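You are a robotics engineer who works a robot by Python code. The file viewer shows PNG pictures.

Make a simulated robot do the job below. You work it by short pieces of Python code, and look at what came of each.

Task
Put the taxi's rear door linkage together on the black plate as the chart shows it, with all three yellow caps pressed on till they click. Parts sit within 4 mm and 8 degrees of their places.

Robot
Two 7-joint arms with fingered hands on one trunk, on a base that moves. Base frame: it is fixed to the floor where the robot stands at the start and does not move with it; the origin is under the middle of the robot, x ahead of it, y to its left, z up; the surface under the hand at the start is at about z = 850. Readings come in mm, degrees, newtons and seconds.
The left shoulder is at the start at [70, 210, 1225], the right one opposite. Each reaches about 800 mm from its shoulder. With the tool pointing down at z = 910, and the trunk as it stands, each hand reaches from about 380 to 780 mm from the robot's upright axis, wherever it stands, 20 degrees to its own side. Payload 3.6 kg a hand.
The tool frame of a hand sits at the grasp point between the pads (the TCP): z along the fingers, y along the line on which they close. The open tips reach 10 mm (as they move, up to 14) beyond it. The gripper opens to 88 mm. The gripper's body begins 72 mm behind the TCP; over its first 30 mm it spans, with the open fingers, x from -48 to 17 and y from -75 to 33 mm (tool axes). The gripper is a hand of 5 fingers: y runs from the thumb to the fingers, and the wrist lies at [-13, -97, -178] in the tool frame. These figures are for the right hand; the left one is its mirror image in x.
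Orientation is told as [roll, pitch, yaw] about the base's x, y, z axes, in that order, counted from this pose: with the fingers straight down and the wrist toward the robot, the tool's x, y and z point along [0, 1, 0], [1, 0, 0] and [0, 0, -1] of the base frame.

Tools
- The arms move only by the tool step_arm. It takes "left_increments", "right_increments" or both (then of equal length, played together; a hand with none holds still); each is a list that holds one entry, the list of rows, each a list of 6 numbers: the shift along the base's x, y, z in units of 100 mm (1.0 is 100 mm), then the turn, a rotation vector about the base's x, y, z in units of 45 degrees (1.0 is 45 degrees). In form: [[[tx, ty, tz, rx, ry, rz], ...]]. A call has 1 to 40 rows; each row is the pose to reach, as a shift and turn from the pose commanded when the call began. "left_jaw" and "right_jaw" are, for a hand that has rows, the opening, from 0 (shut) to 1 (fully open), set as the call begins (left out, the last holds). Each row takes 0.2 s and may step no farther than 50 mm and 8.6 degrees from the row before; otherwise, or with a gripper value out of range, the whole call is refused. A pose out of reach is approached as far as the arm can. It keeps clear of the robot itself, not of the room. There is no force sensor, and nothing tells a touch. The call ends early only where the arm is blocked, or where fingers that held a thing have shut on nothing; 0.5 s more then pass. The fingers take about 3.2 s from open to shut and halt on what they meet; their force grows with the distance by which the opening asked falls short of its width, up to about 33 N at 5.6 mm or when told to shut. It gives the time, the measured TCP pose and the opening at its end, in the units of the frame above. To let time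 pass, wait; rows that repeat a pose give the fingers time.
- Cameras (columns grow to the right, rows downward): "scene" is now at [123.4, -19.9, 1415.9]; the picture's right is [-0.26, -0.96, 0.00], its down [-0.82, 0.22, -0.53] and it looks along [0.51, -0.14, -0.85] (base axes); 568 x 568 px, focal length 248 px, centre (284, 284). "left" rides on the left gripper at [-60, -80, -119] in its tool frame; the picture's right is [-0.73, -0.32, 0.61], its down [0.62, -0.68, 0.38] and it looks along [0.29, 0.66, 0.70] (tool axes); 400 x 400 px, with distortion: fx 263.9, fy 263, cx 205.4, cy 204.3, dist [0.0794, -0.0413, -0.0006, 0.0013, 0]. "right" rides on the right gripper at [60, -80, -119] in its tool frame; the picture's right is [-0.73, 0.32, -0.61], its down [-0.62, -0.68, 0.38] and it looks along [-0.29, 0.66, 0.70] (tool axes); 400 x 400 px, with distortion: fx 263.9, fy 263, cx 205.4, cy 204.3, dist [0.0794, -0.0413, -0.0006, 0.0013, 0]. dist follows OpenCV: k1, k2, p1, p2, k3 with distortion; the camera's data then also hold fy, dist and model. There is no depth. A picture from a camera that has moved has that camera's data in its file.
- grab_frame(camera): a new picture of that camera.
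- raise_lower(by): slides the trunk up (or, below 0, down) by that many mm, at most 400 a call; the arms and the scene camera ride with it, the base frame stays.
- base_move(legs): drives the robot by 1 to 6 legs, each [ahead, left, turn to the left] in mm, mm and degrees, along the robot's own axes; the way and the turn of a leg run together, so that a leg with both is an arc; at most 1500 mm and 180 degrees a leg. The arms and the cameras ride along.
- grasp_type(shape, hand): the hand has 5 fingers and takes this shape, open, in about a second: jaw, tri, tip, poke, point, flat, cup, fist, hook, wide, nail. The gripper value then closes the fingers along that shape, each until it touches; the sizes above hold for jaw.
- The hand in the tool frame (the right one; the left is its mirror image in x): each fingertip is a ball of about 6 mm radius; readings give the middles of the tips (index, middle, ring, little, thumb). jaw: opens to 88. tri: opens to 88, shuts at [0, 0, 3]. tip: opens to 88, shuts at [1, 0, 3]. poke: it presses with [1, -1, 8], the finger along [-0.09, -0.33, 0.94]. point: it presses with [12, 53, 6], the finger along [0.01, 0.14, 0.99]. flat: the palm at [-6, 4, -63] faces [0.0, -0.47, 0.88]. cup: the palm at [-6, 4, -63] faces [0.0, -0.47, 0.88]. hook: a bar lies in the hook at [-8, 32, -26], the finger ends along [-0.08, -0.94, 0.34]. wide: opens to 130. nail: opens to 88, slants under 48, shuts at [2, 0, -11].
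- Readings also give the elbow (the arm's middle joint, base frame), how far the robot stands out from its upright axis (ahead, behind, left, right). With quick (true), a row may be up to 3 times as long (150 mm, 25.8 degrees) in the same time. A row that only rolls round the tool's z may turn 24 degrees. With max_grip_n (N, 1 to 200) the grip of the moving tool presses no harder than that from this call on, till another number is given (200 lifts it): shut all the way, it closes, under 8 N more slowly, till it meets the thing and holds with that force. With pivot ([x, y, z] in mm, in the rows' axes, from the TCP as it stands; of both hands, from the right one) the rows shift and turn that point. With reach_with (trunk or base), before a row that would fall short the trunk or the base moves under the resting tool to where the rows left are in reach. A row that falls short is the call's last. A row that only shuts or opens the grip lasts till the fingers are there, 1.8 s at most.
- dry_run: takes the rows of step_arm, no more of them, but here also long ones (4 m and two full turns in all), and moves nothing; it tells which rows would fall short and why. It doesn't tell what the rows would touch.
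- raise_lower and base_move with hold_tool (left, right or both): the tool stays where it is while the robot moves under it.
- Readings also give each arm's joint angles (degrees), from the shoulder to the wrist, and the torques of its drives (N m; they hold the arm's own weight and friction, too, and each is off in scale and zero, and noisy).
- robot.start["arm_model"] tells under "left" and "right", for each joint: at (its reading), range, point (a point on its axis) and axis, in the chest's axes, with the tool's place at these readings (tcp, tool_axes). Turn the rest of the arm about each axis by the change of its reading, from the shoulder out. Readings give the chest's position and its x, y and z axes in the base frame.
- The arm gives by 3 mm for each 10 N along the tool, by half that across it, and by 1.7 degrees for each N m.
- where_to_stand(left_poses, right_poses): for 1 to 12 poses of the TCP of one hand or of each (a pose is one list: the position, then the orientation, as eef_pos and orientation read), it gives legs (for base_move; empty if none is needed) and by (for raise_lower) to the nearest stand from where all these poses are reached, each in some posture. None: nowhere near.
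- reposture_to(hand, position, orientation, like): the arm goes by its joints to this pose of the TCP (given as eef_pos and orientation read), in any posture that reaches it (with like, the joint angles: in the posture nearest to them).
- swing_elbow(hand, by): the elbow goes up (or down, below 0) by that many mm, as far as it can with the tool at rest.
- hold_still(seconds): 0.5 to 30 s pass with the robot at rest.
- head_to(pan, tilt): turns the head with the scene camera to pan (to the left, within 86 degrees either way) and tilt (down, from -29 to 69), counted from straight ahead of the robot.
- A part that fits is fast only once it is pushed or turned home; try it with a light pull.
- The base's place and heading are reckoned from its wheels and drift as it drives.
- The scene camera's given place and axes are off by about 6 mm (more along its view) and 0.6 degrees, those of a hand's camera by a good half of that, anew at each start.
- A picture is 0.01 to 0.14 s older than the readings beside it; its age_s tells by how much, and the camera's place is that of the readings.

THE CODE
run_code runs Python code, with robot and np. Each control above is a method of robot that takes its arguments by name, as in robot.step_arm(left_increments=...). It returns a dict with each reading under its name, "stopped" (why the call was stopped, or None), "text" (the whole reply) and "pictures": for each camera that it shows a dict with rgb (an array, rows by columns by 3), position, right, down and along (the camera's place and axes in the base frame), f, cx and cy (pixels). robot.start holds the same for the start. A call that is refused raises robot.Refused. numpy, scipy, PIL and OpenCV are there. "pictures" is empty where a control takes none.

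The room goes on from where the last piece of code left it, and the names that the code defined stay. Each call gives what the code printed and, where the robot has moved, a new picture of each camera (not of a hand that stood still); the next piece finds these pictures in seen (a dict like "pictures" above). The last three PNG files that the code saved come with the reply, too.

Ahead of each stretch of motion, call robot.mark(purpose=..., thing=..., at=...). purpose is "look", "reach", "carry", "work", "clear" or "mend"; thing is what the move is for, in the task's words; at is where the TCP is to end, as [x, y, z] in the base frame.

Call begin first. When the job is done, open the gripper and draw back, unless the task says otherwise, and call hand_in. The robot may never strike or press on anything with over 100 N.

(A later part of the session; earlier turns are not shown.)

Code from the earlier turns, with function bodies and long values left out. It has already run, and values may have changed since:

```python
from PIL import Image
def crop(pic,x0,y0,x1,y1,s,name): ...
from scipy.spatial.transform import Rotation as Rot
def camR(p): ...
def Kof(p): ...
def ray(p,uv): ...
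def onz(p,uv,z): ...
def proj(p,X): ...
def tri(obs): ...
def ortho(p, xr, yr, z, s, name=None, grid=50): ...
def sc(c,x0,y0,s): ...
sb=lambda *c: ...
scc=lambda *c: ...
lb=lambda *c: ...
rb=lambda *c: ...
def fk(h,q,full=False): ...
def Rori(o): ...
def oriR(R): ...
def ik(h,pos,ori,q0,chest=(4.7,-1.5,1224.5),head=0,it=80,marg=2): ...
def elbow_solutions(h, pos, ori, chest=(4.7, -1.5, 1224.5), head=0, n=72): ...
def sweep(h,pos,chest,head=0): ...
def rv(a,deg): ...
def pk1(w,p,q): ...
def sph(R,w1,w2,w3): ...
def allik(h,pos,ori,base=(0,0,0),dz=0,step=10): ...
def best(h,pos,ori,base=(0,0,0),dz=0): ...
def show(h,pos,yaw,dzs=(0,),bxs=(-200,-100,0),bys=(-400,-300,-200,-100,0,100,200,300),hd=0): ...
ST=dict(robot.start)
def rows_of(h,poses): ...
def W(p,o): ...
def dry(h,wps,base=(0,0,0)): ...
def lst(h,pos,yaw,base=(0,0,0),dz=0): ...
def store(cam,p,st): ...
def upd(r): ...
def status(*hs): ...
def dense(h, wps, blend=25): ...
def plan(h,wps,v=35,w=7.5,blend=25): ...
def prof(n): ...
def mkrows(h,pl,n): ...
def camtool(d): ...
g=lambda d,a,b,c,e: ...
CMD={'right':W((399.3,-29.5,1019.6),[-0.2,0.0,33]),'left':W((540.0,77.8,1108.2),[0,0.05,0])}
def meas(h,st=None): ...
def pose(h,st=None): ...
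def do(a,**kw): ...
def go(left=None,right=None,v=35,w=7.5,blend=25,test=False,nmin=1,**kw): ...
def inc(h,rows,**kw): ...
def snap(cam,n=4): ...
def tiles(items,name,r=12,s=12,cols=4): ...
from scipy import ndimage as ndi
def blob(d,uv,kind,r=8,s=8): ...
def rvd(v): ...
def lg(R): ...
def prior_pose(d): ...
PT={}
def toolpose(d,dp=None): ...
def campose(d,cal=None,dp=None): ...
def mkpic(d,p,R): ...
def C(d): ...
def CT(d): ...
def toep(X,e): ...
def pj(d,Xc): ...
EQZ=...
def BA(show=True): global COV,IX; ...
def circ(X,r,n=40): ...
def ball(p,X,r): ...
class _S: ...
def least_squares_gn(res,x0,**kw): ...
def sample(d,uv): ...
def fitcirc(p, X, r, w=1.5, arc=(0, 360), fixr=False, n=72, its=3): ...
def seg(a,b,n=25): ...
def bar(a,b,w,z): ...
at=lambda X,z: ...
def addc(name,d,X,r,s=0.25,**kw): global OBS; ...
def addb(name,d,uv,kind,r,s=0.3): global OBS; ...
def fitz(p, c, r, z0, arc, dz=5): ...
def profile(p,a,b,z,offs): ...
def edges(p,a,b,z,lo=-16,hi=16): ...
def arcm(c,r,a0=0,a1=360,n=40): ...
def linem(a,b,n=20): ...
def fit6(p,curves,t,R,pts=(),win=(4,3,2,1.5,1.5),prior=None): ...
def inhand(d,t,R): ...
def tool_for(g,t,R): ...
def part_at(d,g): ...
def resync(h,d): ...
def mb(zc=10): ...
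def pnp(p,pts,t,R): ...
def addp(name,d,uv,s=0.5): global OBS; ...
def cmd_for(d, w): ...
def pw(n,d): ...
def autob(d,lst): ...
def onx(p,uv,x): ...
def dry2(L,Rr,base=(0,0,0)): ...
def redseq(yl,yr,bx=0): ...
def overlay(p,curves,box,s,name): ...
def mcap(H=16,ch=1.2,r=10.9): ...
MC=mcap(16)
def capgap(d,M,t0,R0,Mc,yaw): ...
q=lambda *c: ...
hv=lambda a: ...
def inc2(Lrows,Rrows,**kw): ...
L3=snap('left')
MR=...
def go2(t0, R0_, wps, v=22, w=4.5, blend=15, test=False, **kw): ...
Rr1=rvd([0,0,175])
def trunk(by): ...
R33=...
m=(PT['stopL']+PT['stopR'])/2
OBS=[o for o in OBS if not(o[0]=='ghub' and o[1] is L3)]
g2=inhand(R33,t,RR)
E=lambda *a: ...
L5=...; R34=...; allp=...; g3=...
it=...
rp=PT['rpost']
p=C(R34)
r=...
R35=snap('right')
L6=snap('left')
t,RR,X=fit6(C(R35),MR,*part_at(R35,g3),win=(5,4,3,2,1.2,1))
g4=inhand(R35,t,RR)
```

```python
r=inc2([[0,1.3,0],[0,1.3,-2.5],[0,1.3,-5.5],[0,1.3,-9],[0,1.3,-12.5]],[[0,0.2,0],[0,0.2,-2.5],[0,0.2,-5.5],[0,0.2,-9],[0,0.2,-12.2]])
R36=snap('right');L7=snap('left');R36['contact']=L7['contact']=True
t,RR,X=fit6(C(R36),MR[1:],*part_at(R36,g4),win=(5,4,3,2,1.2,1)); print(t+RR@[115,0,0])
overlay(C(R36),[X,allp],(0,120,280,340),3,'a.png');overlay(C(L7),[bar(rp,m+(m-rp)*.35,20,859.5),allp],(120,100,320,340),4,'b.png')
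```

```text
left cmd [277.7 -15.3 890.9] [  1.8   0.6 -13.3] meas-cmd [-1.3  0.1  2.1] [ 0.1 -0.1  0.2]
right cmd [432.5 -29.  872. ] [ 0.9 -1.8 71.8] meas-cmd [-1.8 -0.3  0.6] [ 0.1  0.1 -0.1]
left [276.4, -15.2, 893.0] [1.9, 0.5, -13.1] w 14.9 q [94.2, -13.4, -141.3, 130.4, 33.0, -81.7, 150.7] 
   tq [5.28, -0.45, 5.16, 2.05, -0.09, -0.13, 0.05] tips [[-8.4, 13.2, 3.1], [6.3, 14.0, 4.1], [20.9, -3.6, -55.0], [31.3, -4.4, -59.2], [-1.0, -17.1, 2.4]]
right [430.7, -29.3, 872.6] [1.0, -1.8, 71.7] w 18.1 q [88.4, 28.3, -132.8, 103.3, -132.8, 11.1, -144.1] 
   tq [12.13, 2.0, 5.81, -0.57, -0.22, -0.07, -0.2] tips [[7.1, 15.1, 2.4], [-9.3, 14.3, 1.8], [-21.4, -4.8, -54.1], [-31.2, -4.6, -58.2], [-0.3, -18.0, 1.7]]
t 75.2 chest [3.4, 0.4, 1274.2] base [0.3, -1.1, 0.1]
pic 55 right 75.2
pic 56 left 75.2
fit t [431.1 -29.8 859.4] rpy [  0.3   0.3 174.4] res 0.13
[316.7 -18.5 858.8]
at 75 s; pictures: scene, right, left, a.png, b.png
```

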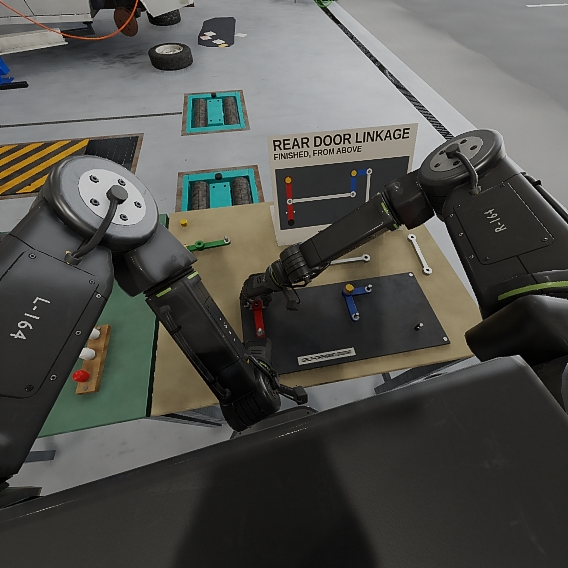

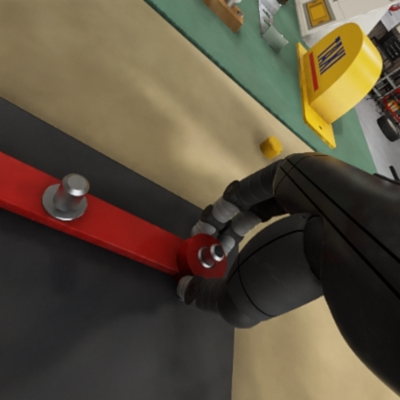

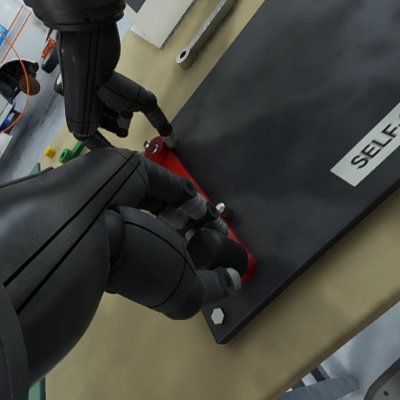

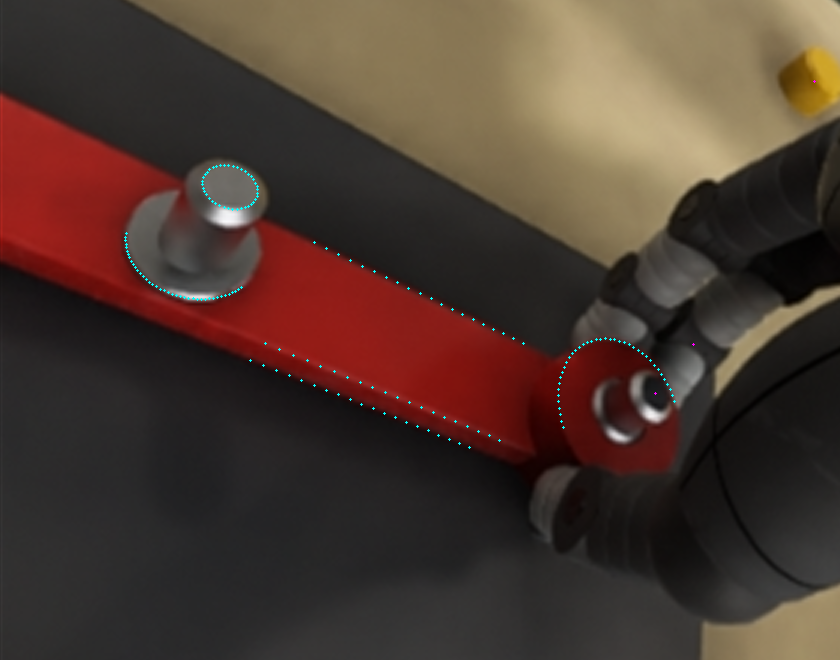

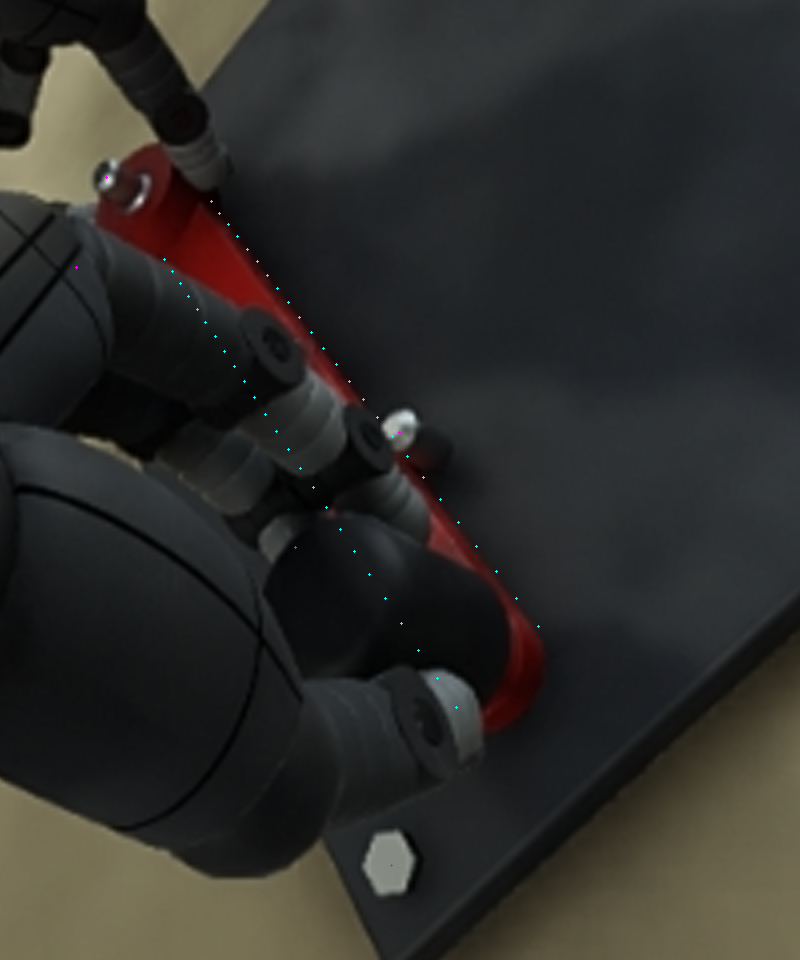

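```python
robot.mark(purpose='clear',thing='red lever',at=[432,-29,925])
r=inc2([[0,0,0]],[[0,0,0]],left_jaw=0.44,right_jaw=0.46)
R37=snap('right')
tRed,RRed,X=fit6(C(R37),MR[1:],t,RR,win=(3,2,1.2,1))
c1=PT['cap1'];eR=PT['llR'];eL=PT['llL']
robot.mark(purpose='reach',thing='yellow cap',at=[float(c1[0]),float(c1[1]),861])
r=go(left=[W((279,-14,928),[1,0.5,-15]),W(at(c1,928),-40),W(at(c1,892),-40)],right=[W((432.5,-29,922),[0.5,-1,69]),W((470,-200,925),20),W(at(eR,925),-12),W(at(eR,892),-12)],v=35,blend=15)
if r:
    R38=snap('right');L8=snap('left');S10=snap('scene')
    allp=np.array([PT[n] for n in('rpost','scrFL','scrFR','cap1','cap2','llL','llR','slF','slN','BS','BL','ghub','gpin','gball')])
    overlay(C(R38),[circ(eR,12),allp],(0,0,400,400),2.8,'a.png');overlay(C(L8),[np.r_[circ(at(c1,850),11),circ(at(c1,866),9.7)],allp],(0,0,400,400),2.8,'b.png')
```

```text
left cmd [277.7 -15.3 890.9] [  1.8   0.6 -13.3] meas-cmd [-1.1  0.4  1.5] [ 0.  -0.   0.3]
right cmd [432.5 -29.  872. ] [ 0.9 -1.8 71.8] meas-cmd [-0.7  0.5  0.5] [ 0.1 -0.1 -0.1]
left [276.6, -14.9, 892.4] [1.8, 0.6, -13.0] w 39.5 q [94.1, -13.3, -141.4, 130.3, 32.9, -81.6, 150.8] 
   tq [5.63, -0.06, 5.08, 1.13, -0.37, -0.38, -0.02] tips [[-8.0, 24.9, 3.5], [7.6, 25.9, 2.5], [20.6, -5.6, -45.7], [31.2, -7.2, -52.1], [0.0, -26.6, 1.9]]
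right [431.8, -28.5, 872.5] [0.9, -1.9, 71.7] w 40.3 q [88.2, 28.1, -132.7, 103.1, -132.8, 11.1, -144.0] 
   tq [10.83, 0.5, 5.46, 1.13, 0.05, -0.35, -0.03] tips [[8.9, 25.9, 2.7], [-7.8, 26.6, 3.9], [-21.1, -5.6, -47.2], [-30.7, -7.5, -52.4], [-0.4, -27.0, 3.5]]
t 77.5 chest [3.2, 0.4, 1274.2] base [0.3, -1.1, 0.1]
pic 57 right 77.5
fit t [431.4 -30.5 859.7] rpy [  1.9   1.  174.2] res 0.16
rows 16
left cmd [526.6 138.1 892. ] [  0.   0. -40.] meas-cmd [-2.3 -0.2  1.4] [0.1 0.  0.1]
right cmd [ 511.4 -384.3  892. ] [  0.   0. -12.] meas-cmd [-0.6  0.6 -0.3] [0. 0. 0.]
left [524.3, 137.9, 893.4] [0.1, 0.1, -39.9] w 39.5 q [92.9, 38.6, -133.3, 98.4, 42.3, -18.4, 58.5] 
   tq [8.25, -0.64, 7.78, -0.07, -0.25, 0.19, 0.0] tips [[-8.0, 24.9, 3.5], [7.6, 25.9, 2.5], [20.6, -5.6, -45.7], [31.2, -7.2, -52.1], [0.2, -26.1, 2.3]]
right [510.8, -383.7, 891.7] [0.0, 0.0, -12.0] w 40.3 q [80.3, 69.4, -116.4, 100.0, -146.9, 37.8, -100.6] 
   tq [7.66, 1.88, 5.57, 0.37, -0.06, -0.18, -0.09] tips [[8.9, 25.9, 2.7], [-7.8, 26.6, 3.9], [-21.1, -5.6, -47.2], [-30.7, -7.5, -52.4], [-0.4, -27.0, 3.5]]
t 81.3 chest [3.6, -1.5, 1273.6] base [0.3, -1.1, 0.1]
pic 58 right 81.3
pic 59 left 81.3
pic 60 scene 81.3
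at 81 s; pictures: scene, right, left, a.png, b.png
```

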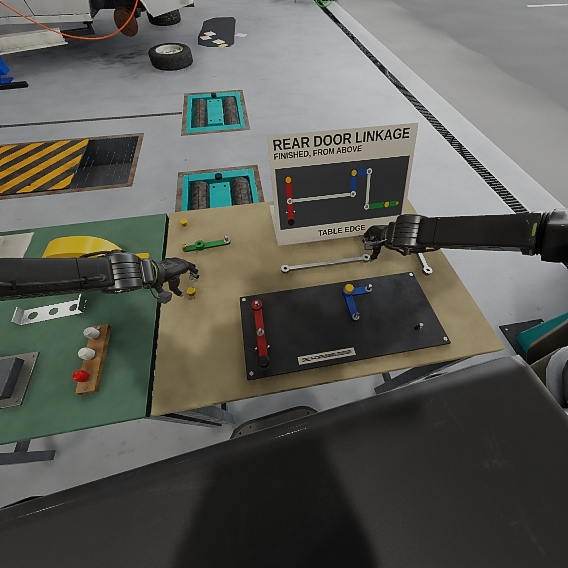

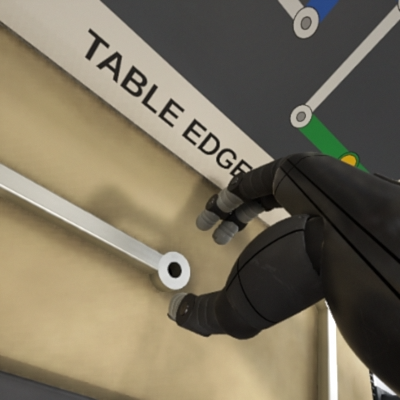

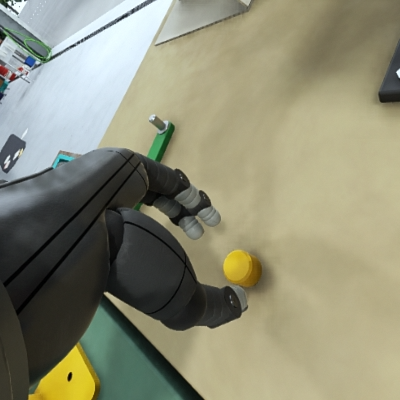

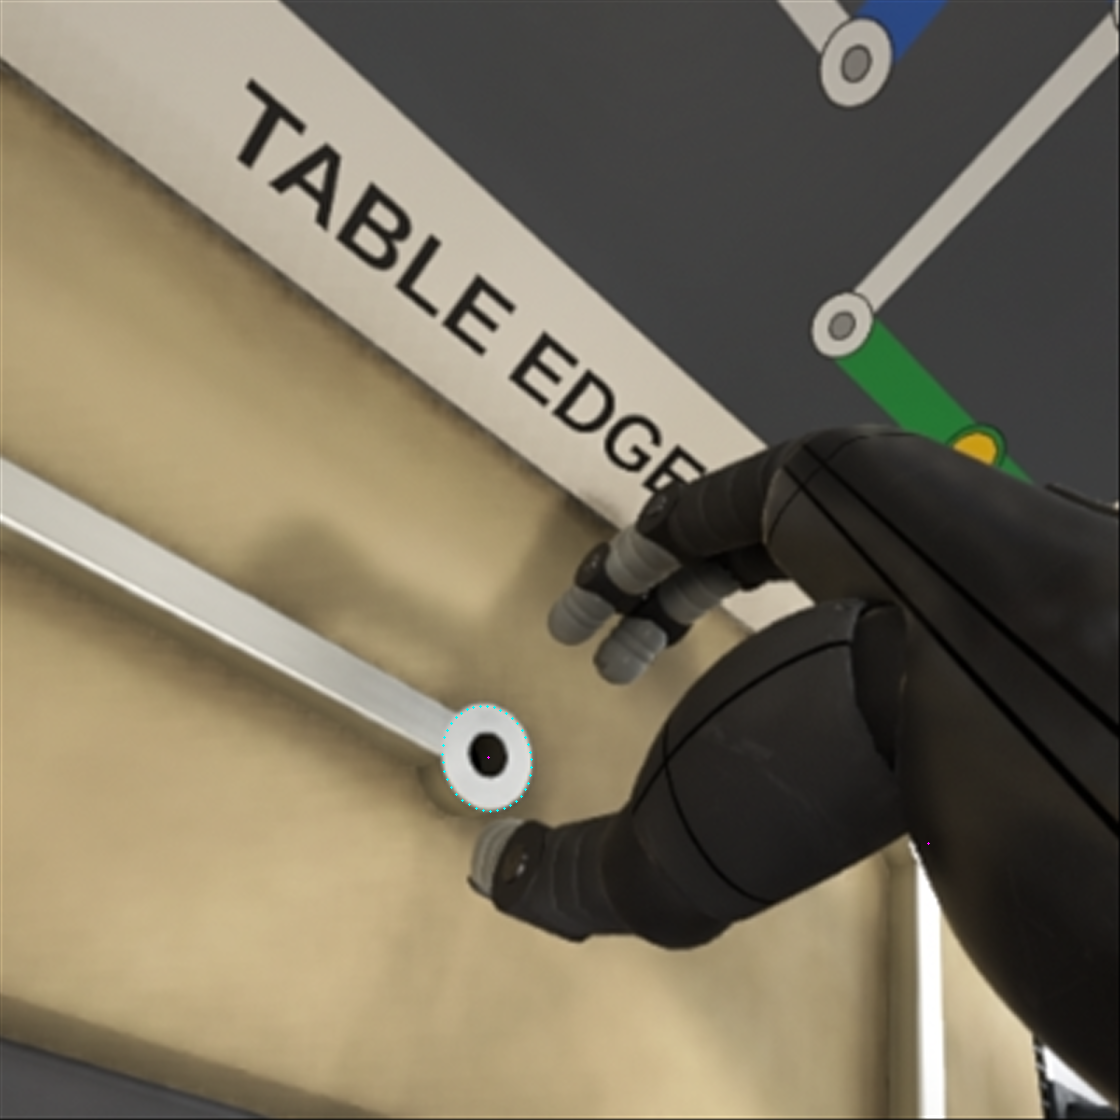

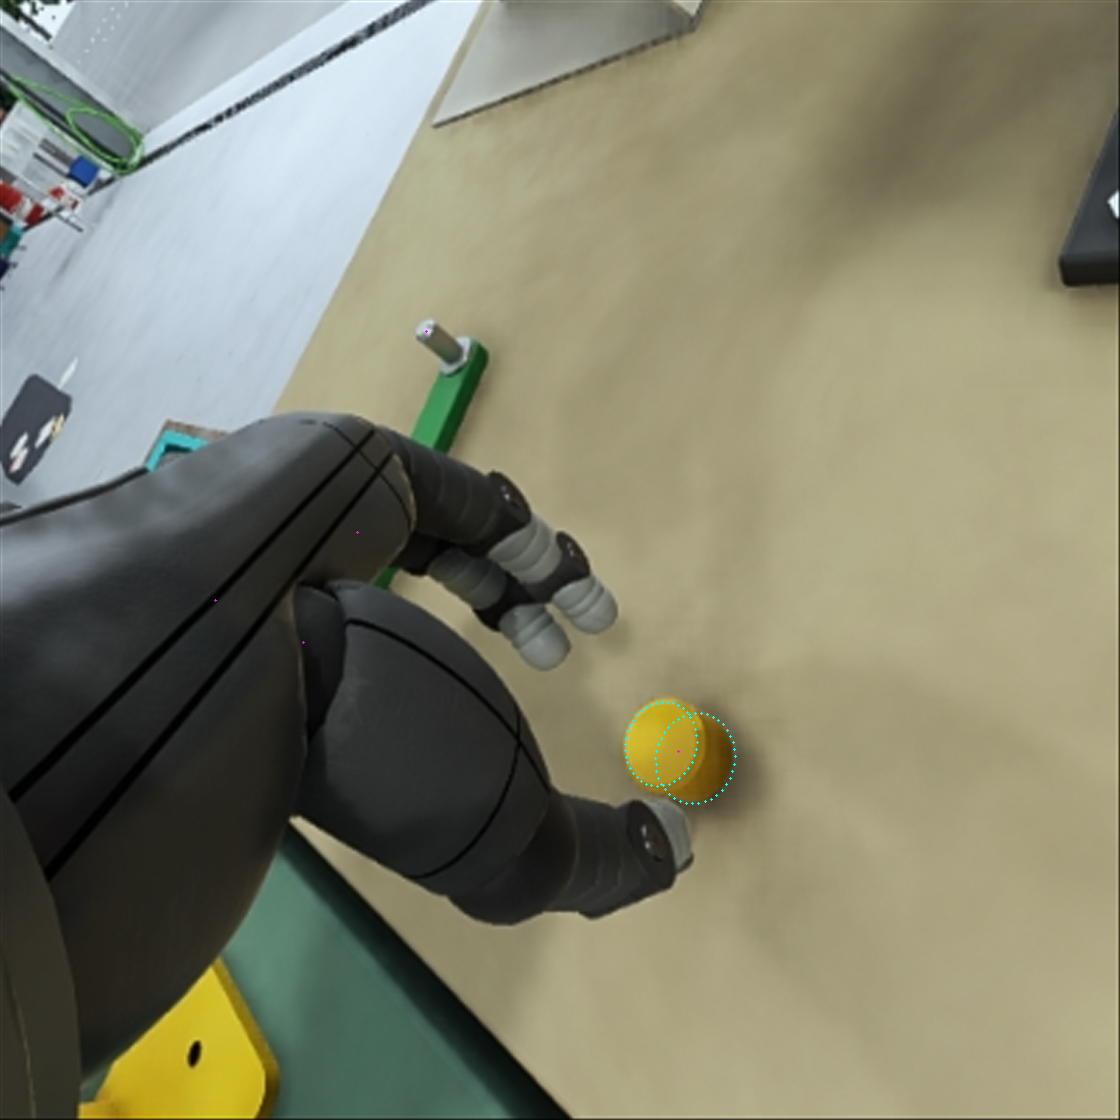

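```python
it=[addc('llR',R38,PT['llR'],5.2,w=1)]+autob(L8,[('taxih','dark',9),('cap1','yellow',30)])+[addp('gpin',L8,q(425,330))]+autob(L7,[('llL','dark',7),('scrNL','bright',14)])+[addp('rpost',L7,(120+105/4,100+176/4))]
it+=[addc('rpost',R37,PT['rpost'],3.2,w=.6,fixr=True),addc('RP',R37,tRed+RRed@[75,0,27.3],3.4,w=.5)]+autob(R37,[('cap1','yellow',16)])
EQZ[4].append('RP'); tiles(it,'c.png',r=16,s=6,cols=5)
BA(show=['rpost','RP','BL','cap1','llL','llR']); print(np.linalg.norm(PT['RP']-PT['BL']),np.linalg.norm(PT['llL']-PT['llR']))
c1=PT['cap1'];rp=PT['rpost']
MCL=[(X_*[1,-1,1],T_*[1,-1,1]) for X_,T_ in MC]
t,RR,X=fit6(C(L8),MCL,at(c1,850),rvd([0,0,-40]),win=(2,1.2,1),prior=np.array([5,5,.3,.1,.1,.01]))
w=cmd_for(L8,W(at(t,861.4)-0.8*hv(-40),-40)); print(w[0])
r=go(left=[w],v=14)
r=inc('left',[[0,0,0]],left_jaw=0.0,max_grip_n=10)
L9=snap('left')
t,RR,X9=fit6(C(L9),MCL,t,RR,win=(3,2,1.2,1),prior=np.array([5,5,1,5,5,.01])); gC=inhand(L9,t,RR)
robot.mark(purpose='carry',thing='yellow cap',at=[431.3,-29.4,889])
if 10<ST['left_gripper_width']<20:
    r=go(left=[W(at(c1,922),-40),W(at(rp,921)-1.5*hv(-40)+[1,0,0],-40)],v=30,blend=20)
    L10=snap('left')
    t,RR,X=fit6(C(L10),MCL,*part_at(L10,gC),win=(3,2,1.2,1),prior=np.array([5,5,1,5,5,.01])); g2=inhand(L10,t,RR); print(gC[0],g2[0])
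    overlay(C(L10),[X,np.r_[circ(rp,3.2),circ(PT['RP'],3.4)],allp],(0,0,400,400),3,'a.png')
    Image.fromarray(np.hstack([overlay(C(L9),[X9],(180,220,250,290),7,None),overlay(C(L10),[X],(180,220,250,290),7,None)])).save('b.png')
```

```text
llR 58 [ 511.9 -384.1  861.8] 5.17 0.05
rpost 57 [431.7 -29.4 887.1] 3.2 0.06
RP 57 [356.4 -21.7 885.7] 3.54 0.07
cost 73.0 dof 218
scene [-1.2   1.72  6.16 -0.22  0.18 -0.36] [1.35 2.17 1.85 0.17 0.11 0.08]
left [-2.57 -2.19 -0.17 -0.34  0.4   0.05] [1.33 0.93 1.49 0.1  0.12 0.08]
right [-1.13 -2.4   1.68  0.33  0.08  0.04] [1.23 0.87 1.47 0.07 0.07 0.05]
BL [ 334.7 -270.4  887.2] [0.3 0.4 2. ]
RP [356.1 -22.4 887.2] [0.4 0.5 2. ]
cap1 [526.6 138.3 857.6] [0.5 0.4 2.1]
llL [ 534.8 -135.1  862.1] [0.3 0.4 2.1]
llR [ 511.6 -384.2  862. ] [0.5 0.4 2.1]
rpost [431.5 -29.2 887.2] [0.4 0.4 2. ]
big []
248.88404757344435 250.134535276548
fit t [526.9 137.9 850. ] rpy [  0.  -0. -40.] res 0.16
[527.6 138.7 860.9]
rows 4
left cmd [527.6 138.7 860.9] [ -0.1  -0.1 -40.1] meas-cmd [-1.7  1.2  1.9] [0.3 0.  0.2]
left [525.9, 139.9, 862.8] [0.1, 0.1, -39.9] w 39.5 q [84.9, 38.6, -128.1, 93.6, 40.9, -18.2, 55.0] 
   tq [8.17, -0.41, 7.82, -0.07, -0.25, 0.3, 0.02] tips [[-8.0, 24.9, 3.5], [7.6, 25.9, 2.5], [20.6, -5.6, -45.7], [31.2, -7.2, -52.1], [0.2, -26.1, 2.3]]
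t 82.5 chest [3.1, -0.8, 1275.1] base [0.3, -1.1, 0.1]
left cmd [527.6 138.7 860.9] [ -0.1  -0.1 -40.1] meas-cmd [-1.7  1.4  1.7] [0.3 0.  0.2]
left [525.9, 140.1, 862.6] [0.1, 0.1, -39.9] w 14.8 q [84.8, 38.7, -128.0, 93.6, 40.8, -18.3, 55.0] 
   tq [8.59, -0.52, 7.54, 0.17, -0.19, 0.28, -0.02] tips [[-7.4, 10.7, 2.8], [8.0, 13.5, 2.5], [21.0, -5.7, -51.7], [30.1, -7.2, -56.6], [-0.2, -15.2, 2.7]]
t 84.5 chest [3.1, -0.7, 1275.1] base [0.3, -1.1, 0.1]
pic 61 left 84.5
fit t [528.4 140.7 849.8] rpy [  6.1  -2.5 -40.1] res 0.17
rows 10
left cmd [431.3 -28.3 921. ] [  0.   0. -40.] meas-cmd [-1.   0.2  2.8] [0.1 0.2 0.2]
left [430.3, -28.1, 923.8] [-0.1, 0.2, -39.8] w 14.6 q [79.5, 25.2, -112.4, 113.5, 31.8, -52.7, 72.9] 
   tq [7.51, -1.03, 8.47, 1.38, -0.5, 0.12, 0.03] tips [[-8.4, 9.2, 3.5], [8.0, 13.5, 2.5], [21.1, -3.8, -55.4], [30.7, -5.4, -58.9], [-0.2, -15.2, 2.7]]
t 87.1 chest [2.3, -1.1, 1273.6] base [0.3, -1.1, 0.1]
pic 62 left 87.1
fit t [432.1 -26.7 910.3] rpy [  5.   -2.7 -40. ] res 0.18
[ 1.9  0.2 11.8] [ 1.6  0.  11.6]
at 87 s; pictures: scene, left, c.png, a.png, b.png
```

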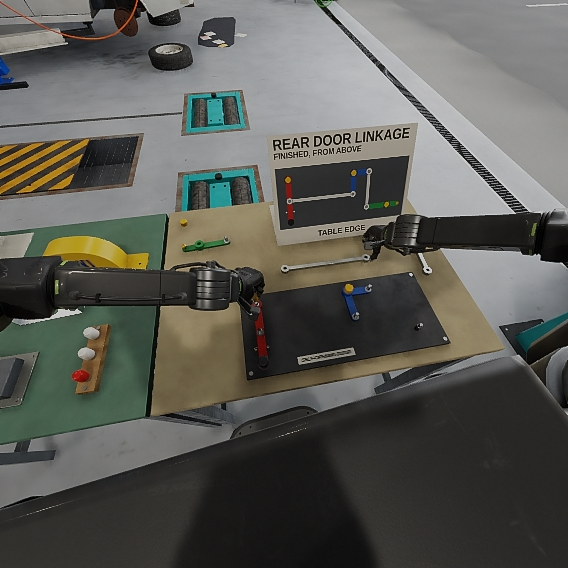

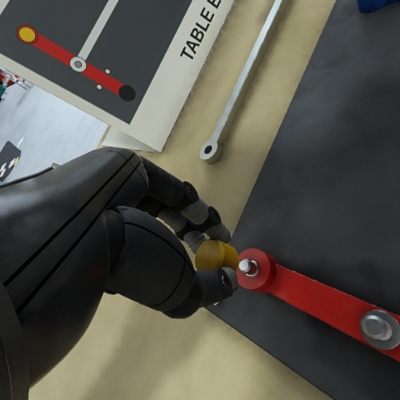

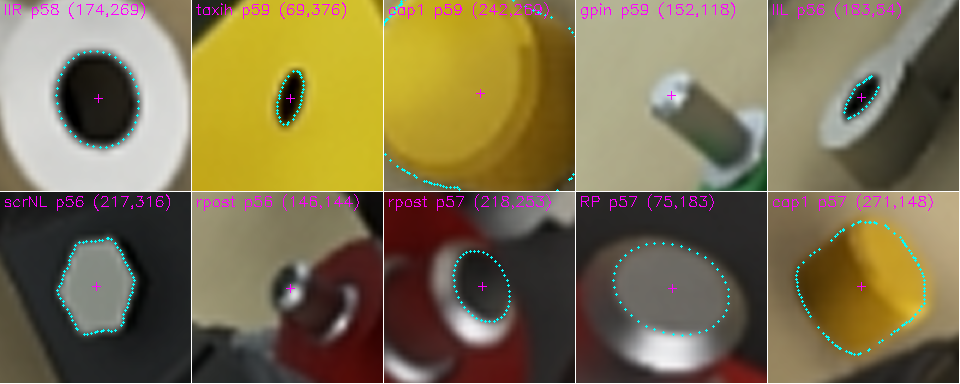

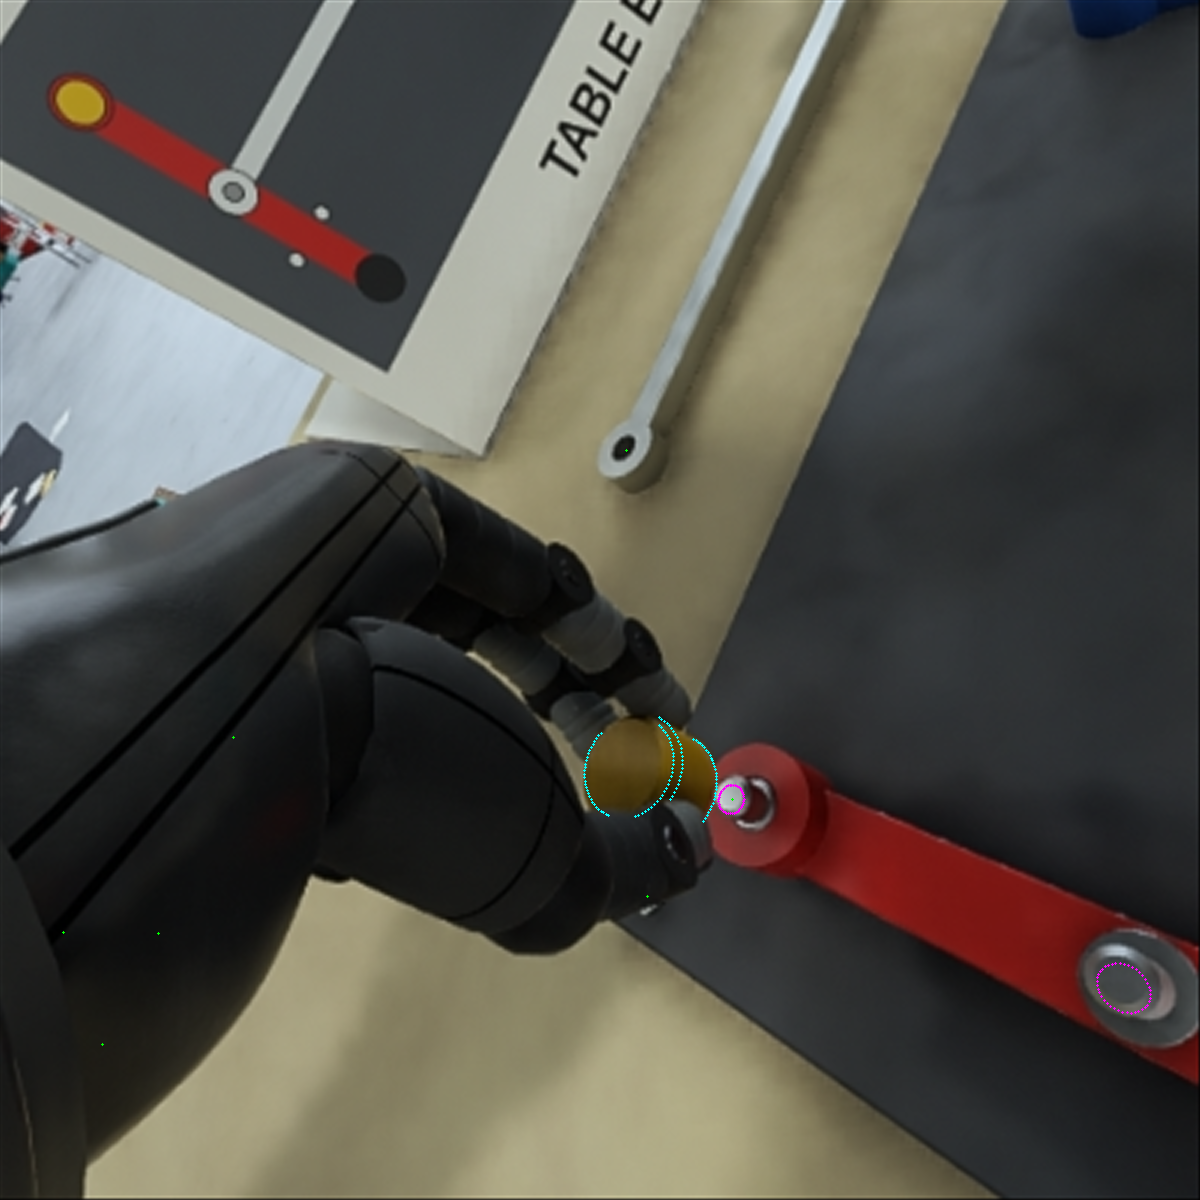

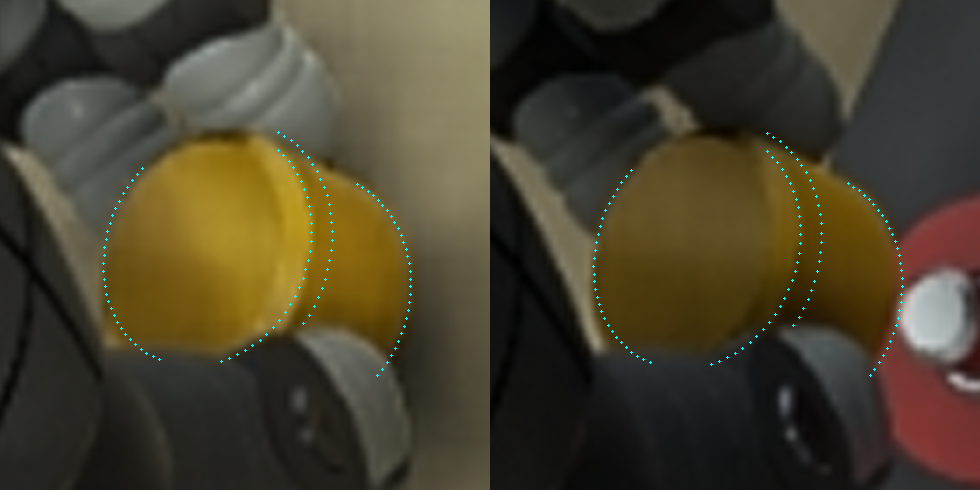

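```python
def mcap2(H=16,ch=1.2,r=10.9): return [arcm((0,0,0),r,50,165,35),arcm((0,0,H-ch),r,30,160,25),arcm((0,0,H),r-ch,-120,5,35),linem(r*hv(52)+[0,0,1],r*hv(52)+[0,0,11],10)]
MC2=mcap2(); MCL2=[(X_*[1,-1,1],T_*[1,-1,1]) for X_,T_ in MC2]
it=autob(L10,[('llL','dark',7)])+[addc('rpost',L10,PT['rpost'],3.6,w=.6,arc=(-30,130),fixr=True),addc('RP',L10,onz(C(L10),(375,328.3),887.2),3.4,w=.5)]
BA(show=['rpost','RP','BL']); rp=PT['rpost']; print(np.linalg.norm(PT['RP']-PT['BL']))
print('hub',fitcirc(C(L10),rp-[0,0,9.5],14,arc=(-200,-20)))
t,RR,X9=fit6(C(L9),MCL2,at((526.5,139),850),rvd([0,0,-40]),win=(3,2,1.2,1),prior=np.array([5,5,.5,.3,.3,.01])); gC=inhand(L9,t,RR)
t,RR,X=fit6(C(L10),MCL2,*part_at(L10,gC),win=(2,1.2),prior=np.array([5,5,.5,.3,.3,.01]))
t,RR,X=fit6(C(L10),MCL2,t,RR,win=(1,1),prior=np.array([5,5,.5,3,3,.01])); g2=inhand(L10,t,RR); print(gC[0],g2[0])
Image.fromarray(np.hstack([overlay(C(L9),[X9],(180,220,280,300),7,None),overlay(C(L10),[X,circ(rp,3.2),circ(rp-[0,0,9.5],14)],(180,220,280,300),7,None)])).save('b.png')
```

```text
rpost 62 [432.1 -30.  887.2] 3.6 0.06
RP 62 [356.7 -23.4 887.2] 3.36 0.03
cost 76.5 dof 224
scene [-1.25  1.82  6.09 -0.21  0.19 -0.36] [1.35 2.17 1.84 0.17 0.11 0.08]
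left [-2.68 -1.96 -0.28 -0.32  0.43  0.06] [1.3  0.91 1.48 0.09 0.12 0.08]
right [-1.08 -2.36  1.69  0.34  0.08  0.04] [1.22 0.86 1.45 0.07 0.07 0.05]
BL [ 334.8 -270.4  887.3] [0.3 0.4 2. ]
RP [356.2 -22.7 887.3] [0.4 0.4 2. ]
rpost [431.4 -29.3 887.3] [0.4 0.4 2. ]
big []
248.68595733350236
hub (array([431.2, -29.6, 877.8]), np.float64(14.144525110087915), 0.07244928763237998)
fit t [527.6 141.  849.9] rpy [ -0.   0. -40.] res 0.15
fit t [431.2 -26.  909.9] rpy [ -0.2   0.2 -39.9] res 0.2
fit t [431.  -26.  909.8] rpy [ -0.9   0.9 -39.9] res 0.18
[ 1.6 -0.6 11.7] [ 1.3 -0.6 11.8]
at 87 s; pictures: b.png
```

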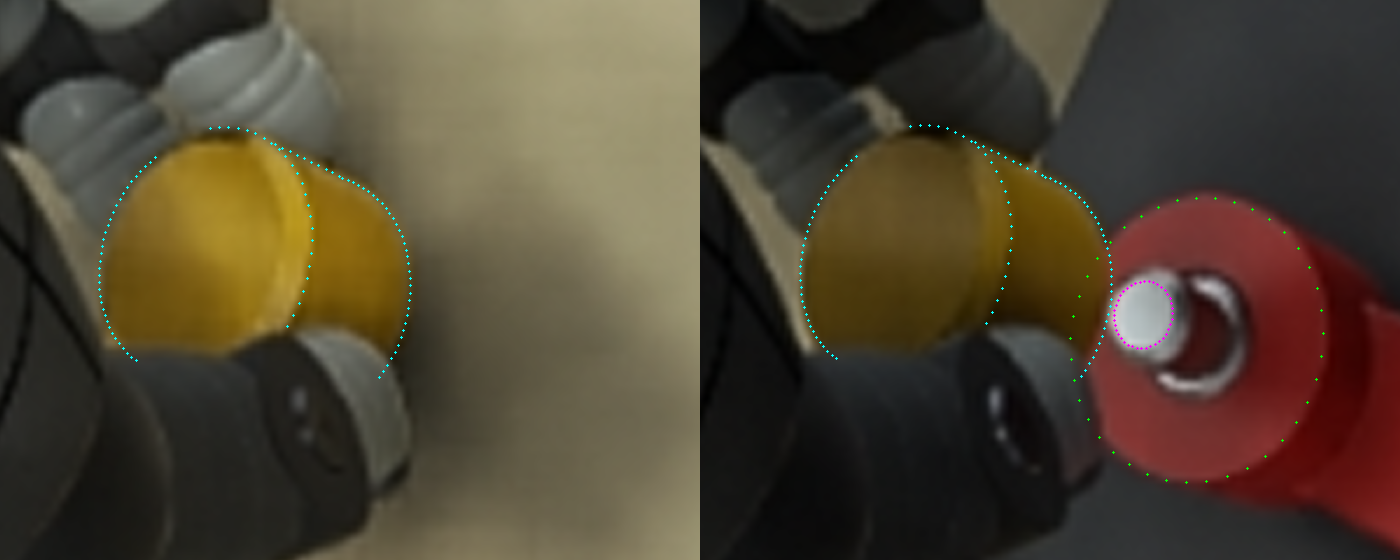

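```python
gC=g2; p0,R0c=CMD['left']; d=np.array([0.3,-3.4,0])
r=go(left=[(p0+d+[0,0,-13],R0c),(p0+d+[0,0,-27],R0c)],v=5,blend=3)
L11=snap('left');L11['contact']=True
MRL=[arcm((0,0,18),14,-60,120,30),arcm((0,0,0),14,55,95,12),linem((20,-10,8),(58,-10,8)),linem((20,10,8),(58,10,8)),arcm((75,0,27.5),3.4)]
def capgap2(d,hub,Mc,yaw,arc):
    p=C(d); c,rr,e=fitcirc(p,hub,14,w=2,arc=arc,fixr=True,its=4)
    zs=np.arange(-3,14,0.1); pts=np.vstack([Mc[0][0],Mc[2][0]])@rvd([0,0,yaw]).T; n=len(Mc[0][0])
    col=np.array([sample(p,proj(p,pts+c+[0,0,z])) for z in zs]); g=np.linalg.norm(ndi.gaussian_filter1d(col,3,axis=0,order=1),axis=2)
    z=zs[g.mean(1).argmax()]; print('hub',c,'cap gap',round(z,1),'bottom arc',round(zs[g[:,:n].mean(1).argmax()],1),'top arc',round(zs[g[:,n:].mean(1).argmax()],1))
    return [arcm(c,14,*arc)[0],pts+c+[0,0,z]]
overlay(C(L11),capgap2(L11,rp-[0,0,9.5],MCL2,-40,(-190,-80)),(160,200,320,330),7,'a.png')
```

```text
rows 8
left cmd [431.6 -31.7 894. ] [  0.   0. -40.] meas-cmd [-0.7  0.9  1.1] [-0.   0.1  0.2]
left [430.9, -30.8, 895.1] [-0.1, 0.1, -39.8] w 14.5 q [75.6, 23.9, -112.8, 109.7, 28.3, -51.1, 73.1] 
   tq [7.43, -0.39, 7.62, 1.18, -0.39, 0.2, -0.03] tips [[-8.4, 9.2, 3.5], [8.0, 13.5, 2.5], [21.1, -3.8, -55.4], [30.7, -5.4, -58.9], [1.9, -15.1, 2.1]]
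t 89.1 chest [2.5, -1.1, 1273.6] base [0.3, -1.1, 0.1]
pic 63 left 89.1
hub [430.6 -29.7 877.8] cap gap 6.0 bottom arc 6.7 top arc 5.7
at 89 s; pictures: scene, left, a.png
```

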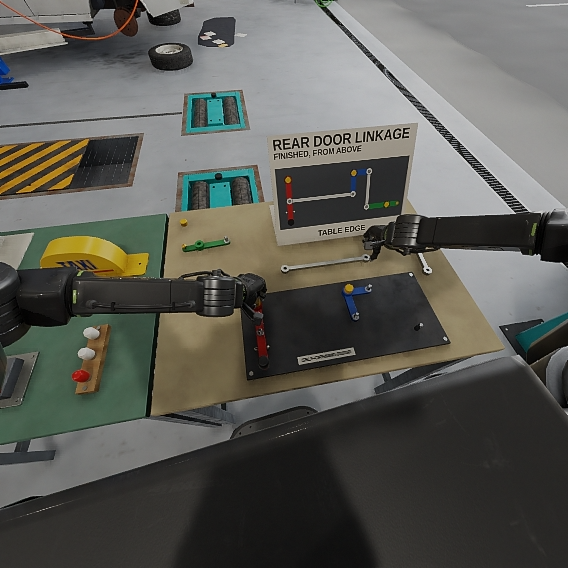

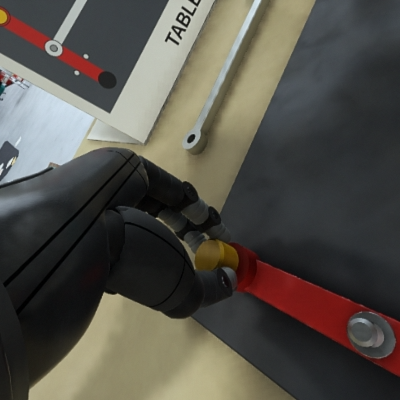

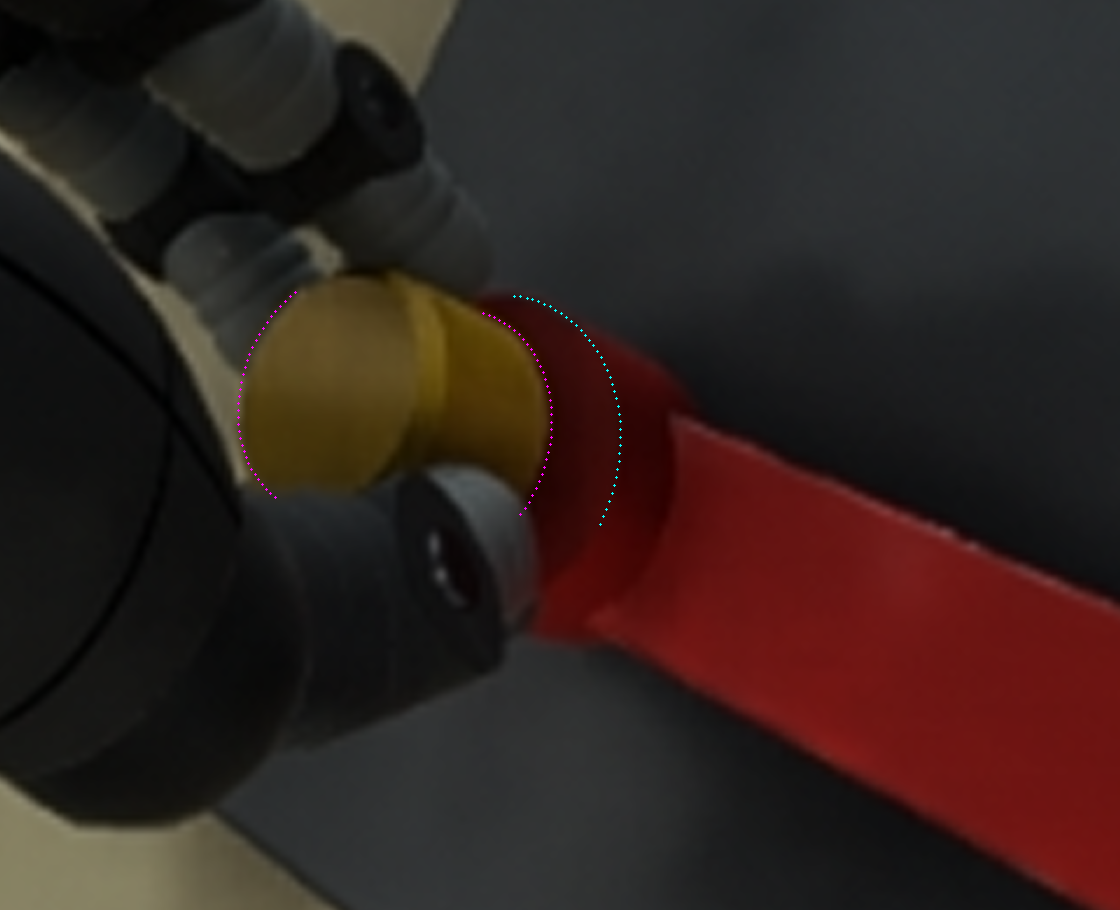

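```python
robot.mark(purpose='work',thing='yellow cap',at=[431.3,-29.4,889])
r=inc('left',[[0,0,-2.5],[0,0,-5],[0,0,-7.5],[0,0,-10],[0,0,-12]],max_grip_n=20)
L12=snap('left');L12['contact']=True
a=overlay(C(L12),capgap2(L12,rp-[0,0,9.5],MCL2,-40,(-190,-80)),(170,210,290,310),5.5,None)
r=inc('left',[[0,0,3.5],[0,0,7],[0,0,10]])
L13=snap('left');L13['contact']=True
b=overlay(C(L13),capgap2(L13,rp-[0,0,9.5],MCL2,-40,(-190,-80)),(170,210,290,310),5.5,None)
Image.fromarray(np.hstack([a,b])).save('a.png')
```

```text
left cmd [431.6 -31.7 882. ] [  0.   0. -40.] meas-cmd [-1.5  0.5  6.4] [-0.3 -0.   0.2]
left [430.1, -31.2, 888.4] [-0.2, -0.2, -39.8] w 12.6 q [74.4, 23.7, -112.8, 108.6, 27.0, -50.6, 73.2] 
   tq [5.08, -0.29, 3.66, 0.6, 0.22, -0.33, -0.11] tips [[-7.5, 8.8, 2.6], [8.4, 11.7, 1.9], [21.5, -2.7, -55.1], [30.7, -5.4, -58.9], [1.9, -15.1, 2.1]]
t 90.3 chest [2.0, -1.7, 1273.7] base [0.3, -1.1, 0.1]
pic 64 left 90.3
hub [430.8 -30.3 877.8] cap gap 0.5 bottom arc 1.1 top arc 0.3
left cmd [431.6 -31.7 892. ] [  0.   0. -40.] meas-cmd [-0.4  2.  -1.8] [-0.   0.1  0.3]
left [431.2, -29.7, 890.2] [-0.1, 0.1, -39.7] w 10.0 q [74.6, 24.1, -112.6, 109.5, 27.2, -51.3, 73.1] 
   tq [8.9, -1.8, 11.47, 3.24, -0.67, 0.71, 0.11] tips [[-11.5, 7.3, 2.7], [7.5, 11.8, 3.5], [21.5, -2.7, -55.1], [30.7, -5.4, -58.9], [-0.1, -15.2, 1.7]]
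t 91.5 chest [5.1, -0.8, 1275.1] base [0.3, -1.1, 0.1]
pic 65 left 91.5
hub [431.4 -29.5 877.8] cap gap 0.1 bottom arc 0.8 top arc -0.1
at 92 s; pictures: scene, left, a.png
```

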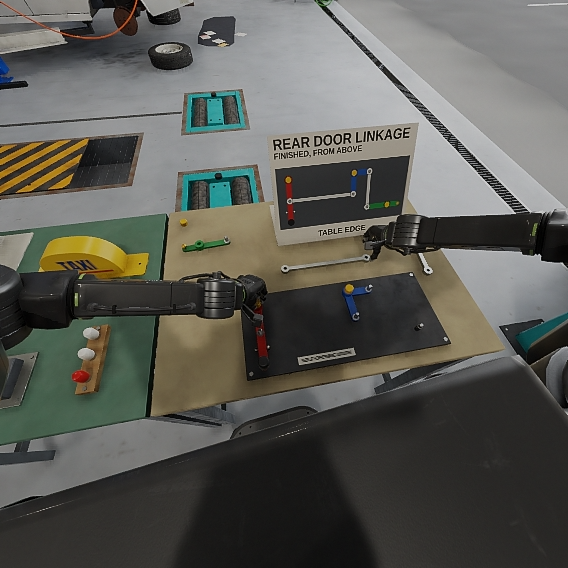

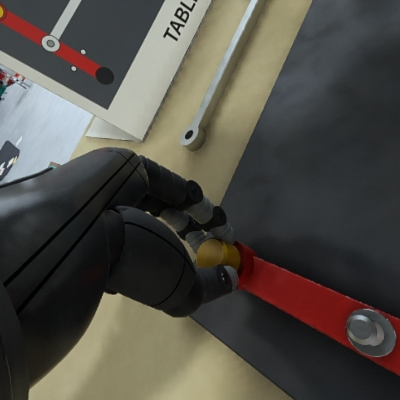

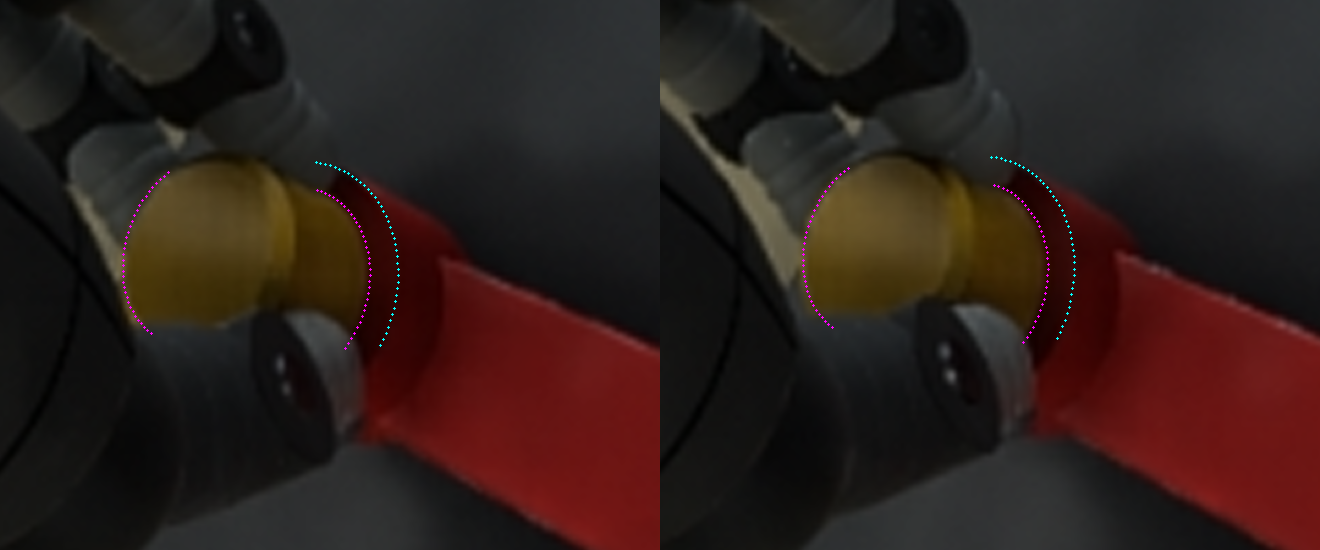

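```python
eL=PT['llL'];eR=PT['llR']
for yl,yr in((-15,-12),(-22,-12),(-22,0),(-22,10)):
    print(yl,yr,dry2([((431.6,-31.7,925),-35),(at(eL,920),yl),(at(eL,860),yl),(at(eL,925),yl),(at(PT['RP'],925),yl),(at(PT['RP'],878),yl)],[(at(eR,892),-12),(at(eR,892),yr),(at(eR,860),yr),(at(eR,925),yr),(at(PT['BL'],925),yr),(at(PT['BL'],878),yr)]))
for y in(-12,0,10): print(y,[(int(b[0]),b[1],np.round(b[2])) for b in best('right',at(PT['BL'],915),[0,0,y],dz=50) if b])
for y in(-15,-22): print(y,[(int(b[0]),b[1],np.round(b[2])) for b in best('left',at(PT['RP'],915),[0,0,y],dz=50) if b],[(int(b[0]),b[1],np.round(b[2])) for b in best('left',at(eL,860),[0,0,y],dz=50) if b])
```

```text
-15 -12 right hand would fall short: row 5, 6 (row 5: joint 5 at its end (1 is at the shoulder); short by 33.0 mm and 1.0 degrees; another posture of the arm reaches the last pose; with reach_with the robot looks for a place from which the rows are in reach)
-22 -12 right hand would fall short: row 5, 6 (row 5: joint 5 at its end (1 is at the shoulder); short by 33.0 mm and 1.0 degrees; another posture of the arm reaches the last pose; with reach_with the robot looks for a place from which the rows are in reach)
-22 0 every row is in reach
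-22 10 every row is in reach
-12 [(2, 70, array([  74.,   77., -124.,  142.,    6.,  -69.,  104.]))]
0 [(3, 70, array([  64.,   83., -113.,  141.,    5.,  -57.,   90.])), (1, 140, array([ -30.,   27.,    7.,  141., -162.,   73., -163.]))]
10 [(5, 30, array([-61., 128.,  -2., 139., -15., -49., 129.])), (5, 100, array([ -33.,   62.,   -3.,  139., -158.,   55., -138.]))]
-15 [(9, 60, array([  95.,    4., -134.,  125.,   30.,  -72.,  130.])), (9, 60, array([  95.,    4., -134.,  125., -150.,   72.,  -50.]))] [(19, 110, array([ 57.,  -4., -90.,  64.,  25., -60.,  69.])), (17, 90, array([  68.,   -5., -106.,   64., -144.,   55., -100.]))]
-22 [(12, 60, array([  95.,    6., -134.,  125.,   26.,  -68.,  124.])), (10, 60, array([  95.,    6., -134.,  125., -154.,   68.,  -56.]))] [(20, 110, array([ 57.,  -2., -89.,  65.,  27., -56.,  61.])), (19, 90, array([  68.,   -3., -106.,   65., -143.,   50., -107.]))]
at 92 s; pictures: scene
```

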